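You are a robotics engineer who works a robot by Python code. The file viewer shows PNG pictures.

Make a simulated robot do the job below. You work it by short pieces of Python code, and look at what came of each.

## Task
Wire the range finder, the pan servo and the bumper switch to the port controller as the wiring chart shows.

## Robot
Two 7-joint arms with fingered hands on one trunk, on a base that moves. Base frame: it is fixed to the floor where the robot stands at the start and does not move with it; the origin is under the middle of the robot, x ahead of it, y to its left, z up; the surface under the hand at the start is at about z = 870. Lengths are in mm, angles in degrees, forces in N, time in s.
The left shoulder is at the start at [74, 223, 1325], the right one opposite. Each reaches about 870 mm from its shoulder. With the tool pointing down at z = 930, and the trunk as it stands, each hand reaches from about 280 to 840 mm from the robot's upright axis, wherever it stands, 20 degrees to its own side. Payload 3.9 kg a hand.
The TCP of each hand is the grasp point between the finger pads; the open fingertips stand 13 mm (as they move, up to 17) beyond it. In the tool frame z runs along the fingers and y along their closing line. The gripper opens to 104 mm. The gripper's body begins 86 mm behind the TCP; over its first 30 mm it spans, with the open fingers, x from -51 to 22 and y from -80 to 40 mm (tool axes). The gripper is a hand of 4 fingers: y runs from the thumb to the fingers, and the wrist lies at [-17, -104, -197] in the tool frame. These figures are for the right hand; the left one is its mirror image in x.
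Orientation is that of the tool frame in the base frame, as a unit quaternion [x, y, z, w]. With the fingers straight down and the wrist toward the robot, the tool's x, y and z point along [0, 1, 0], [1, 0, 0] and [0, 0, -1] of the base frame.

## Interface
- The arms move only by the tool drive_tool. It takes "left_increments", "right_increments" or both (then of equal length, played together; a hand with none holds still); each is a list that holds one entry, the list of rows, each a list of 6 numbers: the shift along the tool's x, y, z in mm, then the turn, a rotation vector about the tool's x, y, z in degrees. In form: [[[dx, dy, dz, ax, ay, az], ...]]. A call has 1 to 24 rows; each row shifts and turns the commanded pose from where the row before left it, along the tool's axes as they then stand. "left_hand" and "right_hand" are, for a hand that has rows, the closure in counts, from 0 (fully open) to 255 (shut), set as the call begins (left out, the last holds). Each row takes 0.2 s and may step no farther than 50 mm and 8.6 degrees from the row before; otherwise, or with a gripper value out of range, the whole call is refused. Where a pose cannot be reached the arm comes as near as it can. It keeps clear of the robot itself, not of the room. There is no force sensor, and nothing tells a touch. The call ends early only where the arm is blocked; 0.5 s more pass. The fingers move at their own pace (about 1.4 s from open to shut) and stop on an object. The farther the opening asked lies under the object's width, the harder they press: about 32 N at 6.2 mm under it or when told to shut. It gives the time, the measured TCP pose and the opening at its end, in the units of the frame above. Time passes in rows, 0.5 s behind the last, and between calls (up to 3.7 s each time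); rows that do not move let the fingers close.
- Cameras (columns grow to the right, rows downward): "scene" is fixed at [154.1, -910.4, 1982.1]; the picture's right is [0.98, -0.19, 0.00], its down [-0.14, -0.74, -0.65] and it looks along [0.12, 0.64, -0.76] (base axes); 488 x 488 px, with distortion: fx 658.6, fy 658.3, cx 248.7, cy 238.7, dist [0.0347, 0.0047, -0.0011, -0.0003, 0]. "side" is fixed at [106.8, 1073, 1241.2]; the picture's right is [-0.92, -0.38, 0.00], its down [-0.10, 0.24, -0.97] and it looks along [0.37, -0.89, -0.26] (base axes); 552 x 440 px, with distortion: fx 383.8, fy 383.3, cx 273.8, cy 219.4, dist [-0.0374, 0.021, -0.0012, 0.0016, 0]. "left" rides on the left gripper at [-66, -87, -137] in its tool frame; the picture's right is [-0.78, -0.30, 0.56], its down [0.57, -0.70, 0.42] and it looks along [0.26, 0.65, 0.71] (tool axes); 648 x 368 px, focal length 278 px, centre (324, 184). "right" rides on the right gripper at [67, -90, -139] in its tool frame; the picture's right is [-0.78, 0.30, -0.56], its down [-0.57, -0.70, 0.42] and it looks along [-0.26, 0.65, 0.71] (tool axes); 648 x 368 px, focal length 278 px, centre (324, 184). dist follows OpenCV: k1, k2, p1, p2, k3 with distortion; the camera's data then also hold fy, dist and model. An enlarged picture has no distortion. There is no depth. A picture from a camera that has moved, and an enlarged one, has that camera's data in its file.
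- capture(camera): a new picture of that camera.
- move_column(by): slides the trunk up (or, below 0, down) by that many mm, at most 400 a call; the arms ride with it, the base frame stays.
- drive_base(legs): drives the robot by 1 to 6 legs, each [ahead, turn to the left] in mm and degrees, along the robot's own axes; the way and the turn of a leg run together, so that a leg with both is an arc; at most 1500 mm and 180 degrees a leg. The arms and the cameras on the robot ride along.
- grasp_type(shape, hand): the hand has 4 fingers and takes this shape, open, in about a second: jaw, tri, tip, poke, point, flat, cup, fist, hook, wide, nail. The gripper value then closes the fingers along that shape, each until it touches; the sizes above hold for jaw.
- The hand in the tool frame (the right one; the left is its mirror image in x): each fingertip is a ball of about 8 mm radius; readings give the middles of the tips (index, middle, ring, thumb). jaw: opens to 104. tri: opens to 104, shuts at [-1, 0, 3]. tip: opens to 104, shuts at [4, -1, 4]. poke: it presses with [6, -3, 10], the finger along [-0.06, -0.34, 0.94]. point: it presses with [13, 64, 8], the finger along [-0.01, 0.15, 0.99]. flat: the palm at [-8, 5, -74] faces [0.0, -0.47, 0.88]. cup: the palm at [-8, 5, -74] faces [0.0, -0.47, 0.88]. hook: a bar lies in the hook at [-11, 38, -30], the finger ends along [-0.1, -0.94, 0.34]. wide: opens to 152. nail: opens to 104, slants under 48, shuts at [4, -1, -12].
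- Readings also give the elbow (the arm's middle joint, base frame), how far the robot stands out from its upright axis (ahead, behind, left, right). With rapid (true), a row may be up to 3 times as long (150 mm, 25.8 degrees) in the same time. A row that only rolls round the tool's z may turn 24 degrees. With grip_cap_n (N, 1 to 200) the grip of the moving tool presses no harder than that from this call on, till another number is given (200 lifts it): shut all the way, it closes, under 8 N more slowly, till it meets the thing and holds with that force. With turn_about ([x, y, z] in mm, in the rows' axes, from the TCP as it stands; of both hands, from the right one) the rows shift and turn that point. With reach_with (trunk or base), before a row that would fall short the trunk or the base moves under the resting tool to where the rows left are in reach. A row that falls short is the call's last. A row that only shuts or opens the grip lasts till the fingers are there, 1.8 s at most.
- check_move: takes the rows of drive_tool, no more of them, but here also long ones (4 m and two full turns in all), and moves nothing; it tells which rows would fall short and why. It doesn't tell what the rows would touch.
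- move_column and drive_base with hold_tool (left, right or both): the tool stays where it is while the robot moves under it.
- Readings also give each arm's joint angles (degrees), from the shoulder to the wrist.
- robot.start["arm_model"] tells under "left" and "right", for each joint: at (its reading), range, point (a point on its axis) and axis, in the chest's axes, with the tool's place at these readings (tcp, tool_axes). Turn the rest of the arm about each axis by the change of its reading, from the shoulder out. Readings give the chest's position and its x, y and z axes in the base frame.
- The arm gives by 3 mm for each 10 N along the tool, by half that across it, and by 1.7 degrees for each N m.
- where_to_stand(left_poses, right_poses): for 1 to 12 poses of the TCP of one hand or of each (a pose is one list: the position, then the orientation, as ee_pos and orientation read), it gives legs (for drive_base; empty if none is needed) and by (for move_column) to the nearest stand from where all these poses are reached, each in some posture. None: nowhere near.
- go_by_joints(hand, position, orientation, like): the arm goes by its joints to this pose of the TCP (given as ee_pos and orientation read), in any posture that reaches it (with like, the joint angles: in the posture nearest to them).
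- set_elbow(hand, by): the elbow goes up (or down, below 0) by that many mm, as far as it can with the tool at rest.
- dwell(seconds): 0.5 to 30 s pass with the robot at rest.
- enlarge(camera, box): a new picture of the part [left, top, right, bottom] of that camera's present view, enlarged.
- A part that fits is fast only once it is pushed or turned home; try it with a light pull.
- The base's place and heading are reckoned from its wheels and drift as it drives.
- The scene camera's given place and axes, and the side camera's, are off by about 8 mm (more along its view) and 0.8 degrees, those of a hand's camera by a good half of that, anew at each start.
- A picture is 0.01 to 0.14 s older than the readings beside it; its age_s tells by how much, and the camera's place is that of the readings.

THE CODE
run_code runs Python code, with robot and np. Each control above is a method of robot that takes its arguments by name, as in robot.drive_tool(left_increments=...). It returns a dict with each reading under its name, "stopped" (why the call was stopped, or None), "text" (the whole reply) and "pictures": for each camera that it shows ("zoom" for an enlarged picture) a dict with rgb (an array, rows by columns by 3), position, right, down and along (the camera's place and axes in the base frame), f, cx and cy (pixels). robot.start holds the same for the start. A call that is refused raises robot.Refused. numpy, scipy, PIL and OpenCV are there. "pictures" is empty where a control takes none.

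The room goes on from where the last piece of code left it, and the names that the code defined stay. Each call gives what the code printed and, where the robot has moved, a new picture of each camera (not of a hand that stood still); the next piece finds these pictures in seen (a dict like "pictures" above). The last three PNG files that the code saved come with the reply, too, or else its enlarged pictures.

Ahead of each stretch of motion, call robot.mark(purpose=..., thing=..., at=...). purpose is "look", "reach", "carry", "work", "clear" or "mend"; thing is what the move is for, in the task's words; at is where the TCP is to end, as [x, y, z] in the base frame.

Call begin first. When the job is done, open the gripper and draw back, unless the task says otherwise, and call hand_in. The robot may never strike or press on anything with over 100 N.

Request:
begin()

```text
The code runs in /workdir/runs/start0.
t: 0.0
left_ee_pos: [448.0, 231.8, 1146.5]
left_orientation: [0.707, 0.707, 0.0, 0.0]
left_width: 103.7
left_shape: jaw
left_fingertips: [[-13.0, 59.7, 2.3], [10.9, 60.3, 4.7], [35.7, 60.5, -0.3], [-0.4, -60.4, 0.5]]
left_joint angles: [10.4, 14.3, -6.3, 143.7, 8.9, -114.9, 18.6]
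left_elbow: [154.2, 288.2, 1051.5]
right_ee_pos: [453.1, -222.4, 1125.3]
right_orientation: [0.708, 0.706, 0.0, 0.001]
right_width: 103.4
right_shape: jaw
right_fingertips: [[11.5, 59.3, 2.4], [-11.0, 59.9, 3.7], [-34.8, 58.6, -0.2], [0.0, -59.7, 1.3]]
right_joint angles: [7.4, 14.3, -9.5, 142.3, 6.7, -110.4, 19.6]
right_elbow: [139.4, -287.7, 1048.7]
trunk travel left (down, up): [-777.0, 163.0]
robot x, y, heading: [-1.7, 0.2, 0.1]
stands out: [531.0, 235.0, 349.0, 350.0]
chest position: [0.2, -0.5, 1324.4]
chest axes: [[1.0, 0.0, -0.0001], [0.0, 1.0, 0.0], [0.0001, 0.0, 1.0]]
at 0 s; pictures: scene, right, left, side
```

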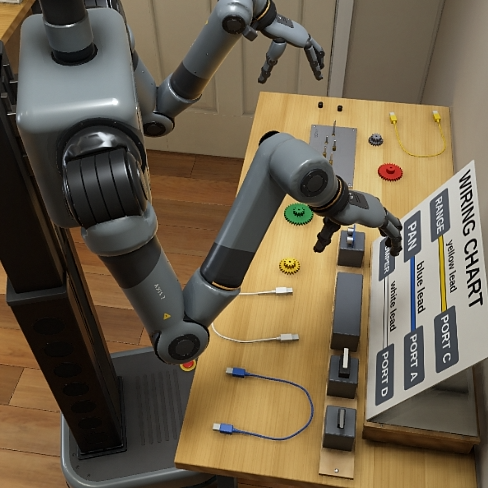

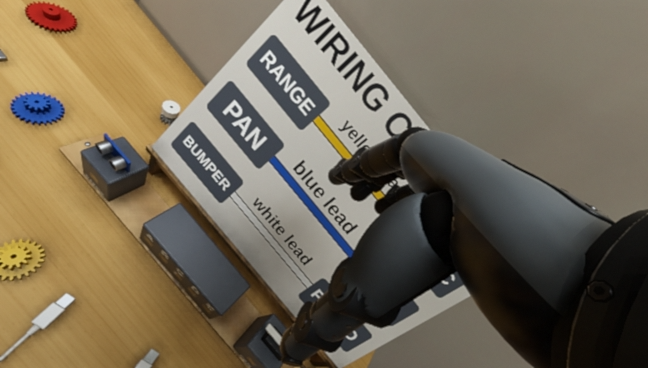

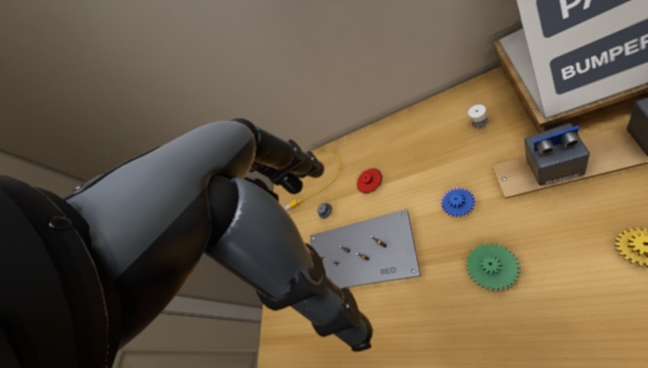

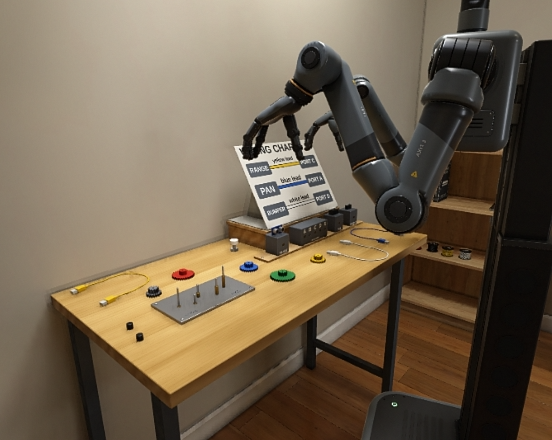

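```python
import numpy as np, json
from PIL import Image
print(robot.start.keys())
print(json.dumps(robot.start['arm_model'],default=lambda x: x.tolist()))
for k,v in robot.start['pictures'].items():
    print(k,{a:(b if a!='rgb' else b.shape) for a,b in v.items()})
r=robot.enlarge(camera='scene',box=[300,200,488,488]); print(r['text'])
r=robot.enlarge(camera='scene',box=[190,270,340,460])
r=robot.enlarge(camera='side',box=[250,190,400,280])
```

```text
dict_keys(['stopped', 'text', 't', 'left_ee_pos', 'left_orientation', 'left_width', 'left_shape', 'left_fingertips', 'left_joint angles', 'left_elbow', 'right_ee_pos', 'right_orientation', 'right_width', 'right_shape', 'right_fingertips', 'right_joint angles', 'right_elbow', 'trunk travel left (down, up)', 'robot x, y, heading', 'stands out', 'chest position', 'chest axes', 'pictures', 'arm_model'])
{"left": {"at": [10.35, 14.27, -6.34, 143.73, 8.93, -114.92, 18.62], "range": [[-66.0, 170.0], [-23.0, 147.0], [-147.0, 147.0], [2.0, 144.0], [-164.0, 164.0], [-115.0, 115.0], [-172.0, 172.0]], "point": [[69.8, 153.5, 0.1], [73.5, 222.9, 0.4], [89.1, 243.9, -82.3], [154.5, 288.1, -271.1], [228.4, 256.9, -191.3], [344.4, 248.2, 18.3], [377.5, 248.2, -25.6]], "axis": [[0.0, -0.9553, -0.2955], [0.9837, -0.0531, 0.1718], [-0.1796, -0.2418, 0.9536], [-0.1177, -0.9571, -0.2648], [-0.433, 0.2895, -0.8537], [-0.2551, -0.9477, -0.192], [-0.6017, 0.0001, 0.7987]], "slides": [false, false, false, false, false, false, false], "tcp": [448.8, 231.4, -178.2], "tool_axes": [[0.0001, 1.0, -0.0001], [1.0, -0.0001, -0.0002], [-0.0002, -0.0001, -1.0]]}, "right": {"at": [7.35, 14.33, -9.54, 142.34, 6.66, -110.37, 19.62], "range": [[-66.0, 170.0], [-23.0, 147.0], [-147.0, 147.0], [2.0, 144.0], [-164.0, 164.0], [-115.0, 115.0], [-172.0, 172.0]], "point":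 [[69.8, -153.5, 0.1], [72.5, -223.0, 0.2], [83.6, -244.3, -83.1], [138.6, -288.0, -275.3], [218.0, -253.4, -202.6], [349.4, -238.4, -2.6], [382.5, -238.4, -46.5]], "axis": [[0.0, -0.9553, 0.2955], [-0.9918, -0.0378, -0.1224], [0.1279, -0.245, -0.961], [0.1706, -0.9491, 0.2647], [0.4957, 0.3148, 0.8094], [0.2682, -0.9419, 0.2021], [0.6019, 0.0, -0.7986]], "slides": [false, false, false, false, false, false, false], "tcp": [453.8, -221.6, -199.1], "tool_axes": [[0.0, 1.0, 0.0], [1.0, 0.0, 0.0001], [0.0001, 0.0, -1.0]]}}
scene {'position': array([ 154.1, -910.4, 1982.1]), 'right': array([ 0.9818, -0.1897,  0.    ]), 'down': array([-0.1438, -0.7446, -0.6519]), 'along': array([ 0.1236,  0.64  , -0.7583]), 'f': 658.6, 'cx': 248.7, 'cy': 238.7, 'fy': 658.3, 'dist': array([ 0.0347,  0.0047, -0.0011, -0.0003,  0.    ]), 'model': 'radial', 'age_s': 0.091, 'rgb': (488, 488, 3)}
right {'position': array([ 364.1, -152.9, 1264.4]), 'right': array([ 0.2973, -0.775 ,  0.5576]), 'down': array([-0.7008, -0.5738, -0.4239]), 'along': array([ 0.6484, -0.2647, -0.7137]), 'f': 278.5, 'cx': 324.0, 'cy': 184.0, 'age_s': 0.023, 'rgb': (368, 648, 3)}
left {'position': array([ 361.7,  167.2, 1281.7]), 'right': array([-0.2964, -0.776 , -0.5568]), 'down': array([-0.7017,  0.5724, -0.4242]), 'along': array([ 0.6479,  0.2649, -0.7142]), 'f': 278.5, 'cx': 324.0, 'cy': 184.0, 'age_s': 0.04, 'rgb': (368, 648, 3)}
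side {'position': array([ 106.8, 1073. , 1241.2]), 'right': array([-0.9231, -0.3846,  0.    ]), 'down': array([-0.0991,  0.2378, -0.9662]), 'along': array([ 0.3716, -0.8919, -0.2576]), 'f': 383.8, 'cx': 273.8, 'cy': 219.4, 'fy': 383.3, 'dist': array([-0.0374,  0.021 , -0.0012,  0.0016,  0.    ]), 'model': 'radial', 'age_s': 0.103, 'rgb': (440, 552, 3)}
1.70 times; it has an f, cx and cy of its own
at 0 s; pictures: 002_zoom.png, 003_zoom.png, 004_zoom.png
```

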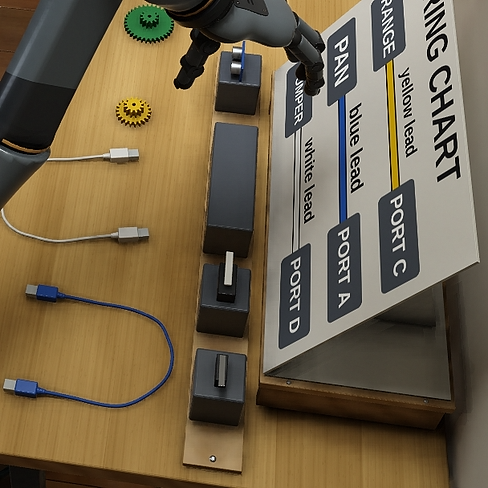

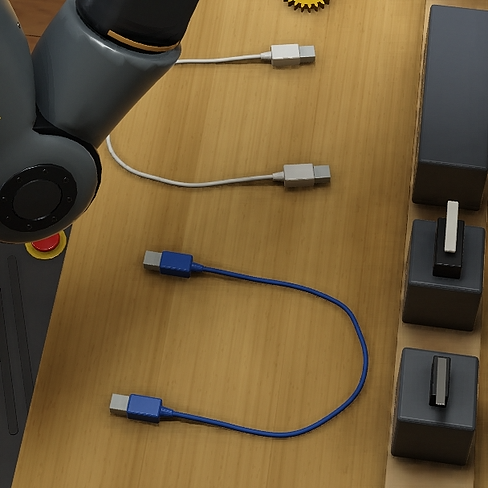

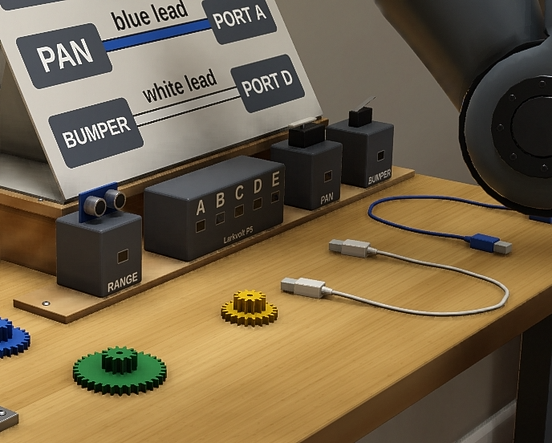

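```python
Z={}
def zoom(name,cam,box):
    r=robot.enlarge(camera=cam,box=box); Z[name]=r['pictures']['zoom']; print(name,r['text'],Z[name]['f'],Z[name]['cx'],Z[name]['cy'],Z[name]['rgb'].shape); return Z[name]
zoom('s1','side',[262,215,322,263])
zoom('s2','side',[305,195,365,243])
zoom('s3','side',[55,255,165,335])
```

```text
s1 9.18 times; it has an f, cx and cy of its own 3524.9 108.6 40.7 (443, 552, 3)
s2 9.18 times; it has an f, cx and cy of its own 3524.9 -286.8 224.8 (443, 552, 3)
s3 4.88 times; it has an f, cx and cy of its own 1874.8 1086.1 -153.7 (443, 552, 3)
at 0 s; pictures: 005_zoom.png, 006_zoom.png, 007_zoom.png
```

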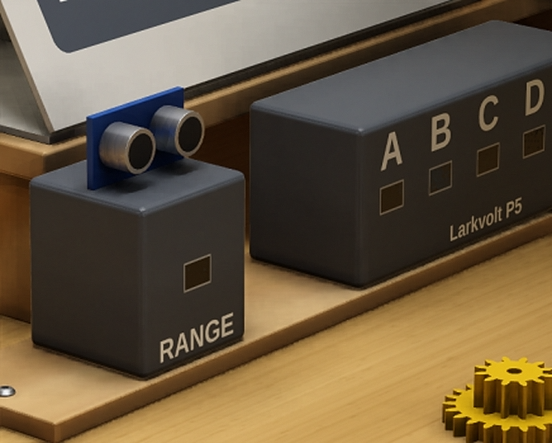

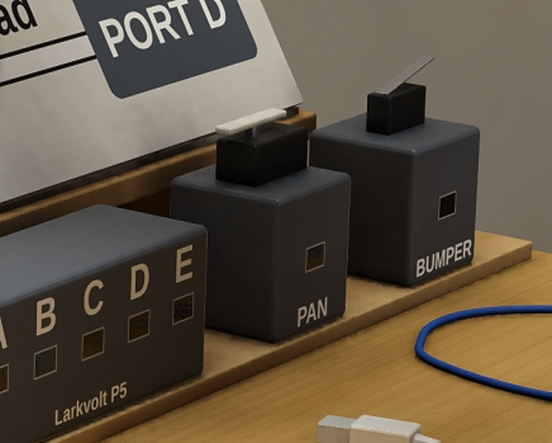

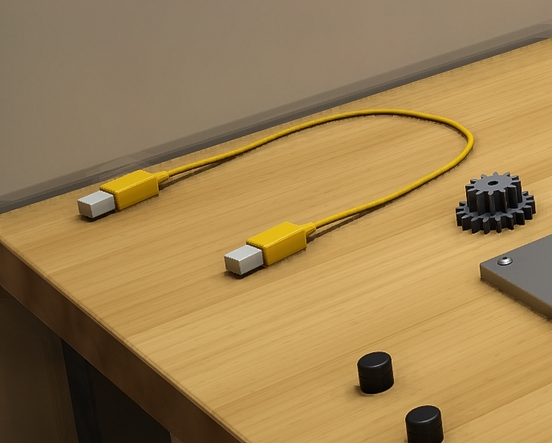

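```python
zoom('c1','scene',[240,275,320,355])
zoom('c2','scene',[195,360,275,440])
zoom('c3','scene',[378,90,458,170])
```

```text
c1 6.10 times; it has an f, cx and cy of its own 4019.7 53.0 -221.9 (488, 488, 3)
c2 6.10 times; it has an f, cx and cy of its own 4019.7 327.2 -739.3 (488, 488, 3)
c3 6.12 times; it has an f, cx and cy of its own 4027.9 -787.5 906.2 (488, 488, 3)
at 0 s; pictures: 008_zoom.png, 009_zoom.png, 010_zoom.png
```

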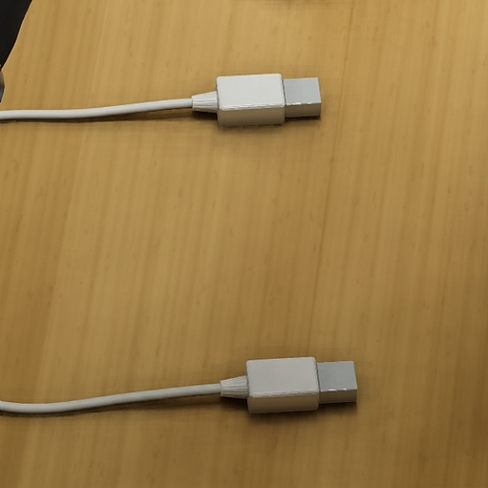

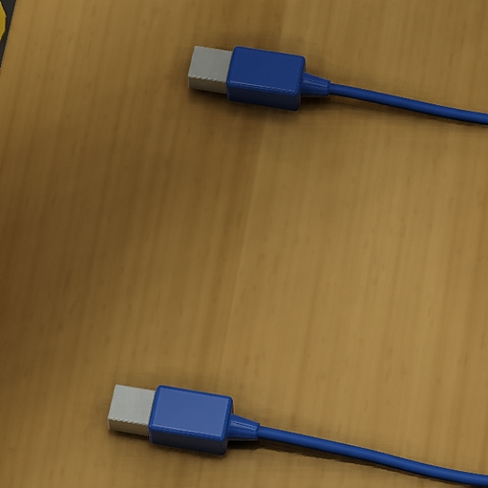

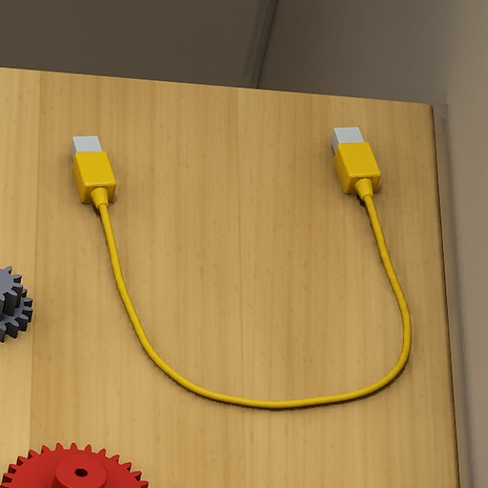

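```python
zoom('r1','right',[50,120,290,368])
zoom('r2','right',[0,270,180,368])
zoom('l1','left',[490,90,648,210])
```

```text
r1 1.48 times; it has an f, cx and cy of its own 413.3 480.8 95.0 (368, 648, 3)
r2 3.60 times; it has an f, cx and cy of its own 1002.7 1166.4 -294.4 (368, 648, 3)
l1 3.07 times; it has an f, cx and cy of its own 854.1 -345.6 288.3 (368, 648, 3)
at 0 s; pictures: 011_zoom.png, 012_zoom.png, 013_zoom.png
```

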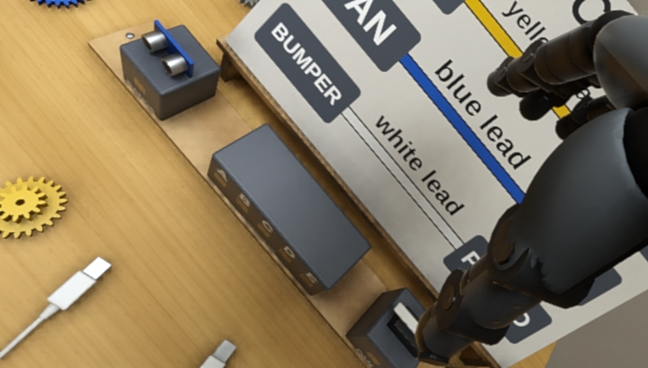

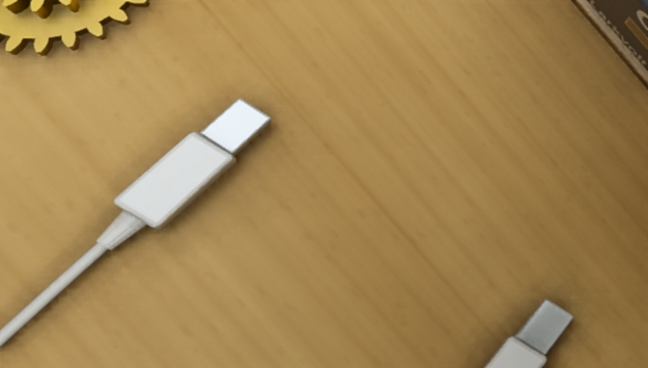

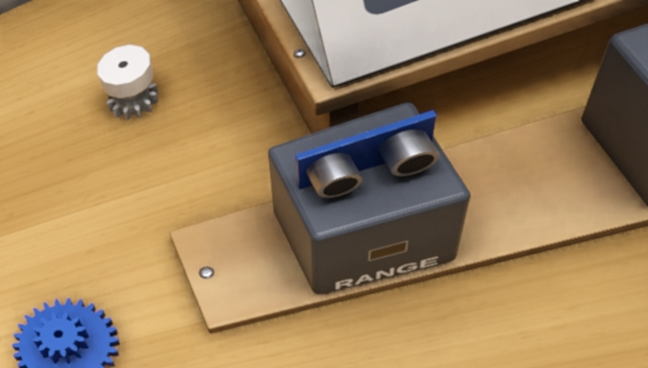

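```python
import cv2
from scipy.spatial.transform import Rotation as Rot
from scipy.optimize import least_squares
np.set_printoptions(precision=1,suppress=True,linewidth=160)
def ray(p,u,v):
    if 'dist' in p and p['dist'] is not None and np.any(p['dist']):
        K=np.array([[p['f'],0,p['cx']],[0,p.get('fy',p['f']),p['cy']],[0,0,1.]])
        x,y=cv2.undistortPoints(np.array([[[u,v]]],float),K,np.array(p['dist'],float))[0,0]
    else:
        x=(u-p['cx'])/p['f']; y=(v-p['cy'])/p.get('fy',p['f'])
    d=x*np.array(p['right'])+y*np.array(p['down'])+np.array(p['along'])
    return np.array(p['position'],float),d/np.linalg.norm(d)
def onz(p,u,v,z):
    o,d=ray(p,u,v); return o+d*(z-o[2])/d[2]
def onx(p,u,v,x):
    o,d=ray(p,u,v); return o+d*(x-o[0])/d[0]
def tri(*obs):
    A=np.zeros((3,3));b=np.zeros(3);rs=[]
    for p,u,v in obs:
        o,d=ray(p,u,v);M=np.eye(3)-np.outer(d,d);A+=M;b+=M@o;rs.append((o,M))
    X=np.linalg.solve(A,b)
    return X,np.array([np.linalg.norm(M@(X-o)) for o,M in rs])
def proj(p,X):
    X=np.atleast_2d(X)-np.array(p['position'])
    c=np.stack([X@p['right'],X@p['down'],X@p['along']],1)
    if 'dist' in p and p['dist'] is not None and np.any(p['dist']):
        K=np.array([[p['f'],0,p['cx']],[0,p.get('fy',p['f']),p['cy']],[0,0,1.]])
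        return cv2.projectPoints(c,np.zeros(3),np.zeros(3),K,np.array(p['dist'],float))[0][:,0]
    return np.stack([p['f']*c[:,0]/c[:,2]+p['cx'],p.get('fy',p['f'])*c[:,1]/c[:,2]+p['cy']],1)
S=robot.start['pictures']
print('range port',tri((Z['s1'],197,273),(Z['l1'],388,251)))
print('screw L',tri((Z['s1'],5,391),(Z['l1'],207,272),(Z['r1'],130,35)))
print('board corner',tri((Z['l1'],210,330),(Z['r1'],89,42)))
print('white 1 nose tip', tri((Z['c1'],319,90),(Z['r2'],255,108)))
print('white 2 nose tip', tri((Z['c1'],355,375),(Z['r2'],560,308)))
for n,(u,v) in dict(w1t=(319,90),w1b=(250,90),w1c=(218,90),w2t=(355,375),w2b=(282,376),w2c=(248,378)).items(): print(n,onz(Z['c1'],u,v,882))
for n,(u,v) in dict(b1t=(192,62),b1b=(267,70),b1c=(303,75),b2t=(112,402),b2b=(192,411),b2c=(230,416)).items(): print(n,onz(Z['c2'],u,v,882))
for n,(u,v) in dict(y1t=(86,136),y1b=(94,168),y1c=(98,185),y2t=(346,128),y2b=(358,160),y2c=(363,177)).items(): print(n,onz(Z['c3'],u,v,882))
print('y1',tri((Z['c3'],94,168),(Z['s3'],276,234)),'y2',tri((Z['c3'],358,160),(Z['s3'],131,181)))
for n,(u,v) in dict(A=(391,197),B=(441,178),C=(488,159),D=(534,141)).items(): print(n,tri((Z['s1'],u,v),(Z['r1'],)+dict(A=(228,189),B=(247,214),C=(270,241),D=(292,266))[n]))
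```

```text
range port (array([515.6,  12.8, 856.7]), array([0.4, 0.4]))
screw L (array([569.5,  48.4, 811.3]), array([7.3, 9.2, 9.3]))
board corner (array([553. ,  70. , 777.9]), array([1.8, 1.8]))
white 1 nose tip (array([402.6, -87.3, 815.9]), array([7.5, 7.5]))
white 2 nose tip (array([ 387.8, -203.5,  811.2]), array([7.4, 7.4]))
w1t [ 395.4 -135.6  882. ]
w1b [ 372.5 -131.2  882. ]
w1c [ 361.8 -129.2  882. ]
w2t [ 380.5 -247.6  882. ]
w2b [ 357.5 -243.5  882. ]
w2c [ 346.7 -242.2  882. ]
b1t [ 230.8 -293.7  882. ]
b1b [ 253.  -300.8  882. ]
b1c [ 263.5 -304.6  882. ]
b2t [ 189.3 -398.8  882. ]
b2b [ 211.6 -405.9  882. ]
b2c [ 222.2 -409.5  882. ]
y1t [786.1 376.5 882. ]
y1b [782.3 355.2 882. ]
y1c [780.3 344.1 882. ]
y2t [898.1 360.4 882. ]
y2b [895.2 338.9 882. ]
y2c [893.  327.7 882. ]
y1 (array([819.3, 433.5, 810.6]), array([3.6, 3.6])) y2 (array([939.2, 415.8, 810.7]), array([3.6, 3.6]))
A (array([ 483.4, -122.5,  846. ]), array([7.6, 7.6]))
B (array([ 472.3, -148.2,  847.6]), array([7.4, 7.4]))
C (array([ 462.2, -177.4,  848.3]), array([7.8, 7.8]))
D (array([ 452.3, -205.2,  849.3]), array([7.5, 7.5]))
at 0 s; pictures: none, as the robot has not moved
```

```python
zoom('c4','scene',[270,195,370,295])
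zoom('c5','scene',[305,95,405,195])
zoom('c6','scene',[300,330,400,430])
```

```text
c4 4.88 times; it has an f, cx and cy of its own 3212.5 -103.7 213.1 (488, 488, 3)
c5 4.89 times; it has an f, cx and cy of its own 3217.8 -274.4 700.7 (488, 488, 3)
c6 4.89 times; it has an f, cx and cy of its own 3220.3 -250.3 -446.0 (488, 488, 3)
at 0 s; pictures: 014_zoom.png, 015_zoom.png, 016_zoom.png
```

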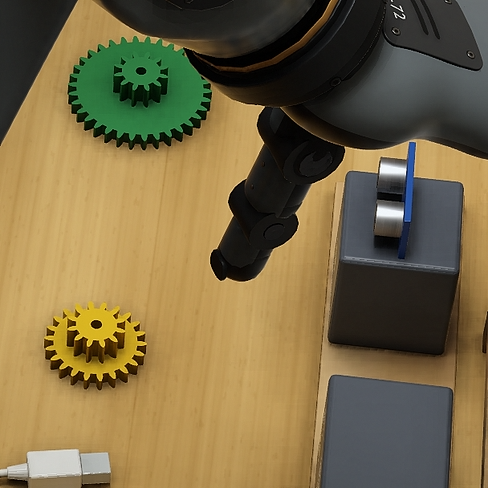

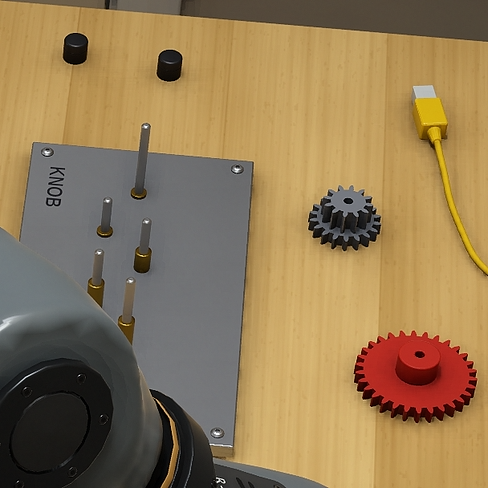

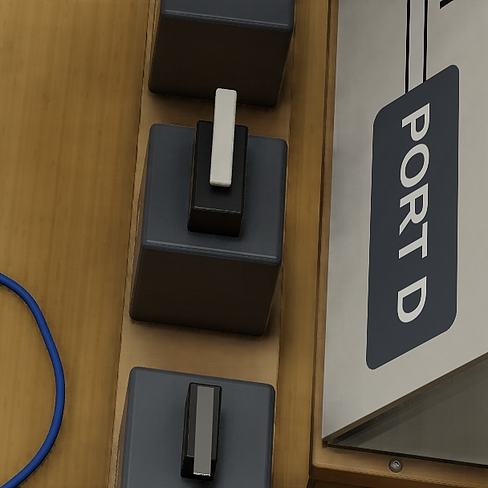

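```python
zoom('s4','side',[225,225,335,290])
zoom('s5','side',[135,255,260,335])
zoom('s6','side',[315,215,405,280])
```

```text
s4 5.01 times; it has an f, cx and cy of its own 1922.7 245.0 29.7 (443, 552, 3)
s5 4.37 times; it has an f, cx and cy of its own 1675.9 612.2 -111.9 (443, 552, 3)
s6 6.11 times; it has an f, cx and cy of its own 2343.5 -251.9 48.4 (443, 552, 3)
at 0 s; pictures: 017_zoom.png, 018_zoom.png, 019_zoom.png
```

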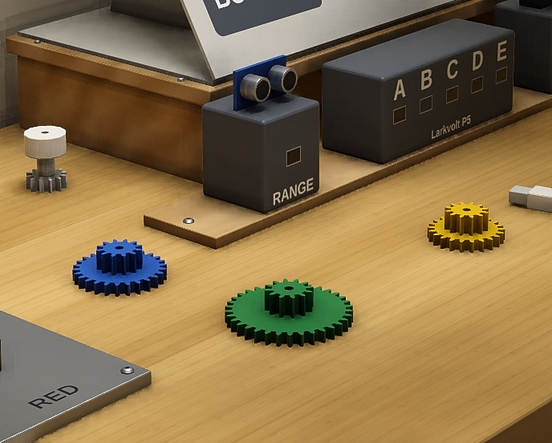

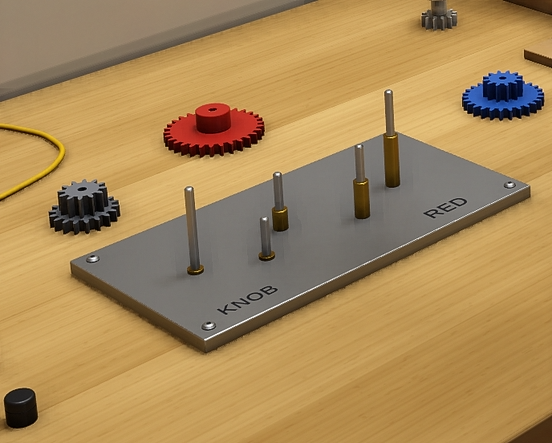

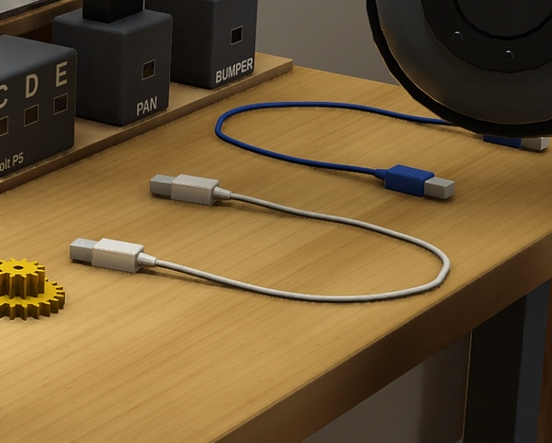

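```python
zoom('r3','right',[0,0,220,125])
zoom('r4','right',[0,130,280,290])
zoom('l2','left',[270,150,530,298])
```

```text
r3 2.94 times; it has an f, cx and cy of its own 819.9 953.9 541.7 (368, 648, 3)
r4 2.30 times; it has an f, cx and cy of its own 640.6 745.2 124.2 (368, 648, 3)
l2 2.49 times; it has an f, cx and cy of its own 692.5 135.0 84.5 (368, 648, 3)
at 0 s; pictures: 020_zoom.png, 021_zoom.png, 022_zoom.png
```

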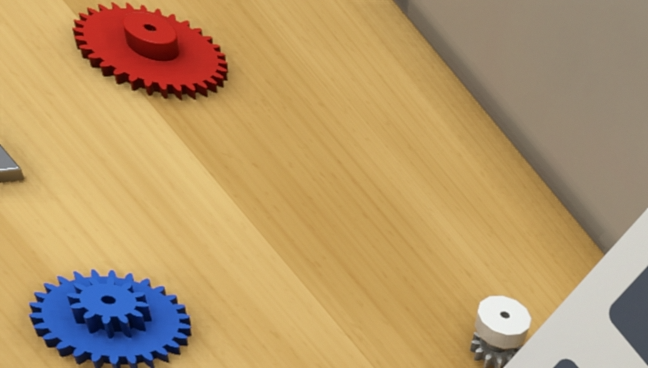

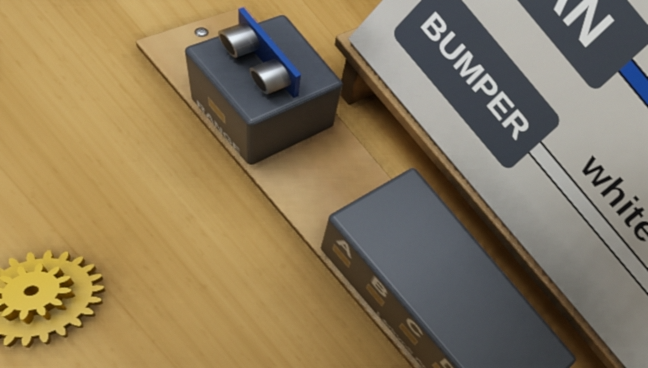

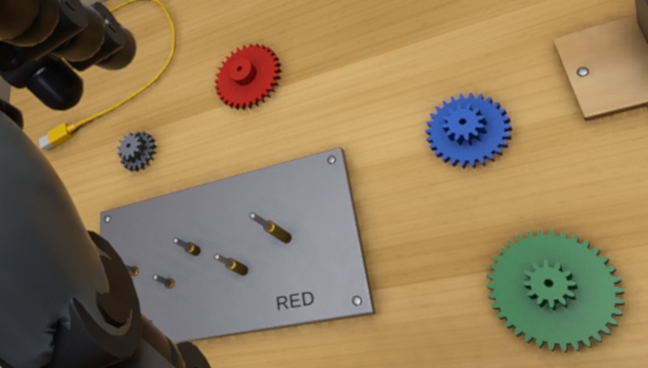

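```python
camof={'c':'scene','s':'side','r':'right','l':'left'}
OBS={
'gG':[('c4',141,71),('s4',289,288),('l2',548,283)],
'gY':[('c4',96,324),('s4',467,208),('r4',31,291),('s6',19,267)],
'gB':[('s4',120,245),('s5',503,75),('r3',108,299),('l2',462,121),('l1',58,334)],
'gR':[('c5',420,354),('s5',213,107),('r3',150,27),('l2',240,68)],
'gr':[('c5',348,201),('s5',82,188),('l2',133,149)],
'kn':[('s4',45,129),('r3',505,315),('l1',123,64)],
'bsL':[('s4',189,221),('r4',201,32),('l2',583,71),('l1',207,272)],
'p1':[('c5',217,433),('l2',332,160)],
'p2':[('s5',510,184),('l2',357,300),('s4',127,369)],
'p3':[('c5',237,169),('s5',93,259),('l2',107,218)],
'p4':[('c5',47,152),('s5',208,325)],
'RANGE':[('s1',197,273),('l1',388,251),('r4',217,110)],
'A':[('s1',391,197),('r4',342,258)],
'B':[('s1',441,178),('r4',376,295)],
'C':[('s1',488,159),('r4',411,334)],
'w1nl':[('c1',318,78),('r2',240,99),('s6',70,243)],
'w1nr':[('c1',321,102),('r2',271,118),('s6',82,238)],
'horn1':[('c6',226,90),('s2',223,128)],
'y1':[('c3',94,168),('s3',276,231)],
'y2':[('c3',358,160),('s3',131,181)],
'b1':[('c2',268,70),('s6',409,170)],
}
def corr(p,e):
    # e: translation(3), rotvec deg(3) in the camera's frame
    R=np.stack([p['right'],p['down'],p['along']],1).astype(float)
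    U,_,Vt=np.linalg.svd(R);R=U@Vt
    R2=R@Rot.from_rotvec(np.radians(e[3:6])).as_matrix()
    q=dict(p);q['position']=np.array(p['position'])+R@e[:3];q['right'],q['down'],q['along']=R2.T
    return q
cams=['scene','side','right','left']
SIG={'scene':np.array([5,5,8,.5,.5,.5]),'side':np.array([5,5,8,.5,.5,.5]),'right':np.array([2.5,2.5,4,.3,.3,.3]),'left':np.array([2.5,2.5,4,.3,.3,.3])}
def BA(OBS,verbose=True):
    names=list(OBS)
    X0=np.array([tri(*[(Z[n],u,v) for n,u,v in OBS[k]])[0] for k in names])
    def res(x):
        E={c:x[6*i:6*i+6] for i,c in enumerate(cams)};X=x[24:].reshape(-1,3)
        r=[E[c]/SIG[c] for c in cams];cache={}
        for k,P in zip(names,X):
            for n,u,v in OBS[k]:
                if n not in cache: cache[n]=corr(Z[n],E[camof[n[0]]])
                r.append((proj(cache[n],P)[0]-[u,v])/1.0)
        return np.concatenate(r)
    s=least_squares(res,np.r_[np.zeros(24),X0.ravel()],loss='soft_l1',f_scale=2)
    E={c:s.x[6*i:6*i+6] for i,c in enumerate(cams)};X=dict(zip(names,s.x[24:].reshape(-1,3)))
    if verbose:
        for c in cams: print(c,np.round(E[c],2).tolist())
        for k in names: print(k,X[k],[ (n,np.round(proj(corr(Z[n],E[camof[n[0]]]),X[k])[0]-[u,v],1).tolist()) for n,u,v in OBS[k]])
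        C=np.linalg.inv(s.jac.T@s.jac);print('sd',np.sqrt(np.diag(C))[24:27])
    return E,X
E,X=BA(OBS)
```

```text
scene [1.35, 2.03, 1.34, -0.04, -0.64, 0.26]
side [-3.96, 8.03, -1.62, -0.52, 0.24, 0.26]
right [-0.9, -2.92, -2.12, -0.02, -0.01, 0.12]
left [2.69, -0.63, -10.95, 0.02, -0.1, -0.2]
gG [466.2 147.5 808.5] [('c4', [-0.1, -0.4]), ('s4', [-0.3, 0.3]), ('l2', [0.6, -0.1])]
gY [407.4  -7.  809.8] [('c4', [-0.0, 0.2]), ('s4', [0.2, 0.6]), ('r4', [-0.1, -0.2]), ('s6', [-0.1, -0.6])]
gB [580.7 127.5 810. ] [('s4', [-0.6, -0.1]), ('s5', [-0.3, 0.7]), ('r3', [-0.6, -0.3]), ('l2', [0.7, -0.0]), ('l1', [0.6, -0.7])]
gR [732.3 244.  809. ] [('c5', [-0.2, -0.4]), ('s5', [-0.0, -0.1]), ('r3', [0.2, 0.4]), ('l2', [-0.2, 0.1])]
gr [733.6 370.2 807.2] [('c5', [-0.5, 0.4]), ('s5', [0.6, 0.6]), ('l2', [-3.8, -2.9])]
kn [694.7   4.7 829.5] [('s4', [0.3, 0.5]), ('r3', [-0.0, -0.5]), ('l1', [0.2, -0.3])]
bsL [571.5  48.1 798.4] [('s4', [-0.3, -0.8]), ('r4', [0.5, 0.5]), ('l2', [-0.1, 0.6]), ('l1', [-0.2, 0.4])]
p1 [615.6 219.1 797.4] [('c5', [0.0, -0.0]), ('l2', [0.0, 0.0])]
p2 [514.8 254.7 798.1] [('s5', [-0.6, -0.2]), ('l2', [0.4, 0.4]), ('s4', [0.1, -0.0])]
p3 [686.8 420.8 796.5] [('c5', [0.2, 0.1]), ('s5', [-0.5, -0.5]), ('l2', [0.7, 1.3])]
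p4 [585.9 456.5 796.8] [('c5', [0.4, -0.4]), ('s5', [0.4, 0.3])]
RANGE [521.6  -4.7 830. ] [('s1', [0.3, -0.2]), ('l1', [-0.8, -0.1]), ('r4', [0.1, 0.8])]
A [ 484.8 -110.   830.2] [('s1', [1.0, 0.3]), ('r4', [0.4, -1.8])]
B [ 474.8 -138.6  830.4] [('s1', [-0.1, -0.0]), ('r4', [-0.1, 0.2])]
C [ 465.1 -168.   830.5] [('s1', [-0.1, -0.0]), ('r4', [-0.0, 0.2])]
w1nl [397.8 -73.8 800.8] [('c1', [-0.3, -0.3]), ('r2', [0.4, -0.2]), ('s6', [0.6, 0.3])]
w1nr [396.4 -84.9 800.7] [('c1', [-0.1, 0.8]), ('r2', [-0.6, 0.4]), ('s6', [-3.5, -0.9])]
horn1 [ 448.5 -294.8  887.5] [('c6', [0.2, -0.1]), ('s2', [0.2, 0.1])]
y1 [807.7 444.4 800.1] [('c3', [0.5, -0.7]), ('s3', [0.7, 0.7])]
y2 [927.3 426.4 798.8] [('c3', [-0.5, 0.7]), ('s3', [-0.7, -0.7])]
b1 [ 245.5 -257.5  803.8] [('c2', [0.2, -0.1]), ('s6', [0.4, 0.1])]
sd [3.  2.5 4. ]
at 0 s; pictures: none, as the robot has not moved
```

```python
def CZ(n): return corr(Z[n],E[camof[n[0]]])
ang=np.degrees(np.arctan2(*(X['RANGE']-X['C'])[:2])); print('table angle',-ang, -np.degrees(np.arctan2(*(X['p4']-X['p2'])[:2])))
TH=-19.3
def mkT(TH):
    return Rot.from_euler('z',TH,degrees=True).as_matrix()
RT=mkT(TH)
def T(P): return np.asarray(P)@RT
def B(P): return np.asarray(P)@RT.T
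for k in X: print(k,T(X[k]))
def onu(p,u,v,U):
    o,d=ray(p,u,v);o=T(o);d=T(d);return o+d*(U-o[0])/d[0]
U0=T(X['C'])[0]
for n,(u,v) in dict(B=(45,363),C=(93,344),D=(138,326),E=(182,309),PAN=(315,257),BUMP=(447,205)).items(): print(n,onu(CZ('s2'),u,v,U0))
for uv in [(184,264),(211,255),(211,283),(184,292),(143,208),(243,172),(143,379),(243,337),(30,181)]: print(uv,onu(CZ('s1'),*uv,U0))
for uv in [(240,99),(271,118),(201,132),(232,152)]: print('nose',T(onz(CZ('r2'),*uv,801)))
for uv in [(195,132),(233,155),(157,225),(114,202)]: print('body',T(onz(CZ('r2'),*uv,803)))
sc=corr(S['scene'],E['scene'])
for uv in [(176,462),(260,92),(449,107),(478,480)]: print('table',T(onz(sc,*uv,791)))
for n,(u,v) in dict(w1t=(319,90),w1b=(250,90),w1c=(218,90),w2t=(355,375),w2b=(282,376),w2c=(248,378)).items(): print(n,T(onz(CZ('c1'),u,v,802)))
for n,(u,v) in dict(b1t=(192,62),b1b=(267,70),b1c=(303,75),b2t=(112,402),b2b=(192,411),b2c=(230,416)).items(): print(n,T(onz(CZ('c2'),u,v,802)))
for n,(u,v) in dict(y1t=(86,136),y1b=(94,168),y1c=(98,185),y2t=(346,128),y2b=(358,160),y2c=(363,177)).items(): print(n,T(onz(CZ('c3'),u,v,800)))
pts=[(102,205),(112,255),(130,310),(160,365),(210,395),(280,404),(350,395),(395,372),(408,330),(395,280),(378,230),(367,195)]
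P=np.array([T(onz(CZ('c3'),*uv,792)) for uv in pts]);print(P,np.linalg.norm(np.diff(P,axis=0),axis=1).sum())
pts=[(205,268),(260,279),(320,292),(352,318),(365,360),(355,398),(320,424),(280,435),(230,427),(173,414)]
Z['c0']=None
r=robot.enlarge(camera='scene',box=[190,270,340,460]);Z['c0']=r['pictures']['zoom']
P=np.array([T(onz(CZ('c0'),*uv,793)) for uv in pts]);print(P,np.linalg.norm(np.diff(P,axis=0),axis=1).sum())
zoom('s7','side',[225,80,325,170])
zoom('c7','scene',[245,10,335,100])
```

```text
table angle -19.106560284240565 -19.408931132613507
gG [391.2 293.3 808.5]
gY [386.8 128.  809.8]
gB [506.  312.2 810. ]
gR [610.5 472.3 809. ]
gr [570.  591.9 807.2]
kn [654.1 234.  829.5]
bsL [523.5 234.2 798.4]
p1 [508.6 410.2 797.4]
p2 [401.7 410.5 798.1]
p3 [509.1 624.2 796.5]
p4 [402.1 624.5 796.8]
RANGE [493.9 168.  830. ]
A [493.9  56.4 830.2]
B [493.9  26.2 830.4]
C [494.5  -4.8 830.5]
w1nl [399.8  61.8 800.8]
w1nr [402.2  50.8 800.7]
horn1 [ 520.8 -130.   887.5]
y1 [615.5 686.4 800.1]
y2 [734.3 709.  798.8]
b1 [ 316.9 -161.9  803.8]
B [494.5  25.6 829.8]
C [494.5  -5.2 830. ]
D [494.5 -35.  830.3]
E [494.5 -65.1 830.3]
PAN [ 494.5 -162.1  830.7]
BUMP [ 494.5 -268.4  831.3]
(184, 264) [494.5 174.4 834.8]
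(211, 255) [494.5 159.9 834.3]
(211, 283) [494.5 159.8 823.9]
(184, 292) [494.5 174.4 824.5]
(143, 208) [494.5 195.9 860.4]
(243, 172) [494.5 142.7 860.5]
(143, 379) [494.5 196.  798.6]
(243, 337) [494.5 142.  798.9]
(30, 181) [494.5 252.  883.6]
nose [399.7  61.8 801. ]
nose [402.3  50.8 801. ]
nose [387.7  59.5 801. ]
nose [390.   48.5 801. ]
body [386.7  60.2 803. ]
body [389.8  47.2 803. ]
body [367.1  42.1 803. ]
body [363.6  55.3 803. ]
table [ 230.4 -356.   791. ]
table [230.  763.8 791. ]
table [771.6 765.1 791. ]
table [ 773.9 -308.2  791. ]
w1t [400.9  55.5 802. ]
w1b [376.2  52.  802. ]
w1c [364.8  50.3 802. ]
w2t [426.  -62.7 802. ]
w2b [401.3 -66.6 802. ]
w2c [389.9 -69.1 802. ]
b1t [ 291.3 -161.6  802. ]
b1b [ 316.3 -161.   802. ]
b1c [ 328.3 -161.2  802. ]
b2t [ 287.  -282.4  802. ]
b2b [ 312.1 -281.7  802. ]
b2c [ 324.1 -281.6  802. ]
y1t [611.4 708.7 800. ]
y1b [615.2 686.  800. ]
y1c [617.1 674.  800. ]
y2t [729.5 730.7 800. ]
y2b [734.2 708.  800. ]
y2c [736. 696. 800.]
[[620.2 670.1 792. ]
 [624.9 635.5 792. ]
 [633.  599.  792. ]
 [646.  564.1 792. ]
 [667.4 547.4 792. ]
 [697.3 545.7 792. ]
 [727.4 555.7 792. ]
 [747.2 573.5 792. ]
 [754.  602.2 792. ]
 [749.6 635.4 792. ]
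 [743.4 669.2 792. ]
 [739.4 693.5 792. ]] 346.8623353972977
[[ 338.3 -159.2  793. ]
 [ 382.2 -162.5  793. ]
 [ 429.6 -167.   793. ]
 [ 456.2 -185.5  793. ]
 [ 469.  -218.7  793. ]
 [ 464.4 -250.   793. ]
 [ 440.8 -273.9  793. ]
 [ 412.8 -286.5  793. ]
 [ 375.8 -285.7  793. ]
 [ 332.8 -281.8  793. ]] 335.71609399647633
s7 4.89 times; it has an f, cx and cy of its own 1875.1 270.4 684.7 (443, 552, 3)
c7 5.43 times; it has an f, cx and cy of its own 3579.2 20.0 1238.2 (488, 488, 3)
at 0 s; pictures: 023_zoom.png, 024_zoom.png, 025_zoom.png
```

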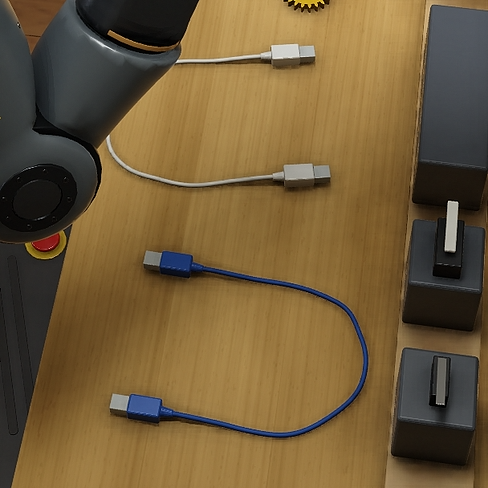

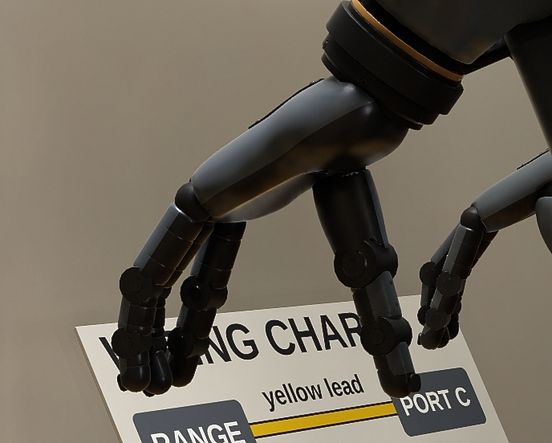

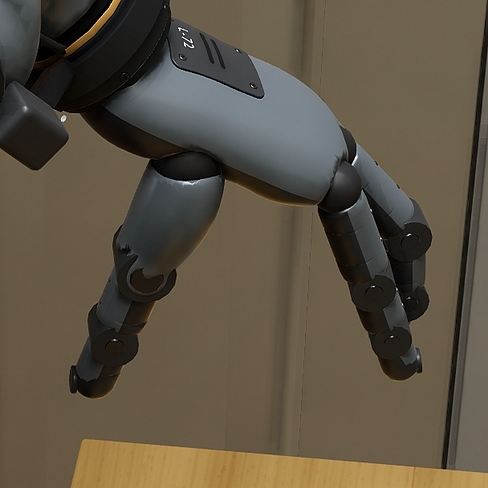

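```python
from PIL import ImageDraw
def crop(p,box,scale,fn,lines=None,grid=10,pts=None,gain=1.0,gamma=1.0):
    a=p['rgb'].astype(float)/255
    a=(np.clip(a*gain,0,1)**gamma*255).astype(np.uint8)
    im=Image.fromarray(a).crop(box).resize((int((box[2]-box[0])*scale),int((box[3]-box[1])*scale)),Image.BICUBIC)
    d=ImageDraw.Draw(im)
    f=lambda u,v:((u+.5-box[0])*scale-.5,(v+.5-box[1])*scale-.5)
    if grid:
        for u in range((box[0]//grid+1)*grid,box[2],grid):
            x=f(u,0)[0];d.line([(x,0),(x,6)],fill=(255,0,0));d.text((x-8,7),str(u),fill=(255,0,0))
        for v in range((box[1]//grid+1)*grid,box[3],grid):
            y=f(0,v)[1];d.line([(0,y),(6,y)],fill=(255,0,0));d.text((8,y-5),str(v),fill=(255,0,0))
    for L in (lines or []):
        col=(255,0,0)
        if len(L)==2 and isinstance(L[1],tuple) and len(L[1])==3: L,col=L
        d.line([f(*q) for q in L],fill=col)
    for q in (pts if pts is not None else []):
        x,y=f(*q);d.ellipse([x-2,y-2,x+2,y+2],outline=(0,255,0))
    if fn: im.save(fn)
    return im
zoom('r5','right',[20,285,100,340])
zoom('s8','side',[90,285,130,315])
zoom('s9','side',[322,238,362,268])
```

```text
r5 6.69 times; it has an f, cx and cy of its own 1863.5 2090.4 -675.8 (368, 648, 3)
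s8 13.42 times; it has an f, cx and cy of its own 5149.1 2496.7 -873.2 (443, 552, 3)
s9 13.75 times; it has an f, cx and cy of its own 5276.5 -662.5 -241.9 (443, 552, 3)
at 0 s; pictures: 026_zoom.png, 027_zoom.png, 028_zoom.png
```

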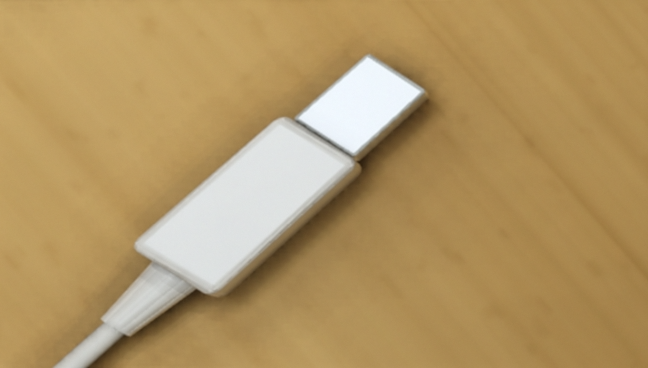

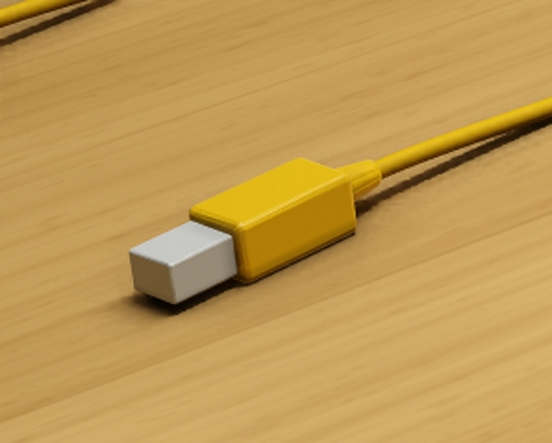

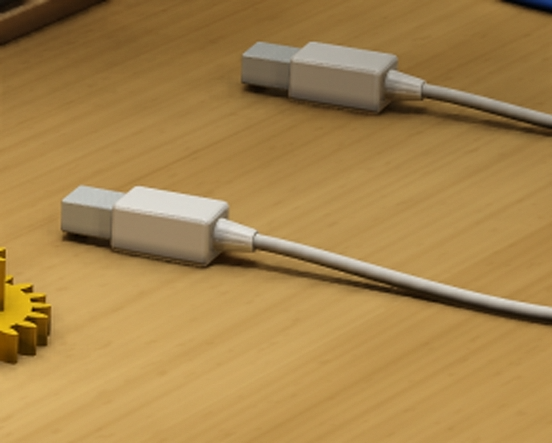

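```python
# plug frame: origin at the body's front face centre, x along the nose, y left, z up
def corner(code,d):
    Ln,Wn,Hn,Lb,Wb,Hb=d
    part,fr,lr,tb=code
    if part=='n': return np.array([Ln if fr=='F' else 0,(1 if lr=='L' else -1)*Wn/2,(1 if tb=='T' else -1)*Hn/2])
    return np.array([0 if fr=='F' else -Lb,(1 if lr=='L' else -1)*Wb/2,(1 if tb=='T' else -1)*Hb/2])
ob={'y1':[('s8','nFRT',129,251),('s8','nFLT',168,265),('s8','nFLB',172,304),('s8','nFRB',133,290),('s8','nRLT',233,235),('s8','nRRT',191,221),('s8','bFRT',189,209),('s8','bFLT',240,226),('s8','bFLB',245,284),('s8','bRLT',351,174),('s8','bRLB',356,231),('s8','bRRT',301,156),('c3','nFLT',72,137),('c3','nFRT',98,136),('c3','bFLT',74,152),('c3','bFRT',106,151),('c3','bRLT',82,184),('c3','bRRT',116,182)],
'w1':[('r5','nFLT',367,53),('r5','nFRT',427,92),('r5','nRLT',296,119),('r5','nRRT',357,159),('r5','bFLT',283,114),('r5','bFRT',358,162),('r5','bRRT',213,296),('r5','bRLT',132,245),('s9','nFLT',61,201),('s9','nFLB',62,232),('s9','nFRT',79,185),('s9','bFLT',111,205),('s9','bFLB',112,251),('s9','bRLT',210,220),('s9','bRLB',210,267),('s9','bRRT',229,201),('s9','bFRT',131,185),('c1','nFLT',318,78),('c1','nFRT',321,102),('c1','bFLT',282,73),('c1','bRLT',216,76)]}
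def res(x):
    d=x[:6];r=[]
    for i,k in enumerate(ob):
        p=x[6+4*i:10+4*i];R=Rot.from_euler('z',p[3],degrees=True).as_matrix()
        for n,c,u,v in ob[k]:
            r.append(proj(CZ(n),B(p[:3]+R@corner(c,d)))[0]-[u,v])
    return np.concatenate(r)
s=least_squares(res,[12,11.5,8,24,15,12,613,697,796,100,388,54,796,10]);print(np.round(s.x,2).tolist(),np.abs(s.fun).max(),s.fun.std())
r=robot.grasp_type
AM=robot.start['arm_model']
def fk(side,q,chest=np.array([0.,0,1324.4]),Rc=np.eye(3),full=False):
    m=AM[side];R=np.eye(3);t=np.zeros(3);pts=[]
    for i in range(7):
        a=np.array(m['axis'][i]);a=a/np.linalg.norm(a);p=np.array(m['point'][i])
        pts.append(Rc@(R@p+t)+chest)
        Ri=Rot.from_rotvec(a*np.radians(q[i]-m['at'][i])).as_matrix()
        t=t+R@(p-Ri@p);R=R@Ri
    P=Rc@(R@np.array(m['tcp'])+t)+chest;Rt=Rc@R@np.array(m['tool_axes']).T
    return (P,Rt,np.array(pts)) if full else (P,Rt)
print(fk('left',AM['left']['at'],full=True))
```

```text
[13.07, 11.63, 7.64, 23.95, 14.39, 11.57, 613.38, 698.99, 793.46, 100.85, 388.4, 53.8, 796.19, 12.45] 3.6868386261157866 1.3503122933600382
(array([ 448.8,  231.4, 1146.2]), array([[ 0.,  1., -0.],
       [ 1., -0., -0.],
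       [-0., -0., -1.]]), array([[  69.8,  153.5, 1324.5],
       [  73.5,  222.9, 1324.8],
       [  89.1,  243.9, 1242.1],
       [ 154.5,  288.1, 1053.3],
       [ 228.4,  256.9, 1133.1],
       [ 344.4,  248.2, 1342.7],
       [ 377.5,  248.2, 1298.8]]))
at 0 s; pictures: none, as the robot has not moved
```

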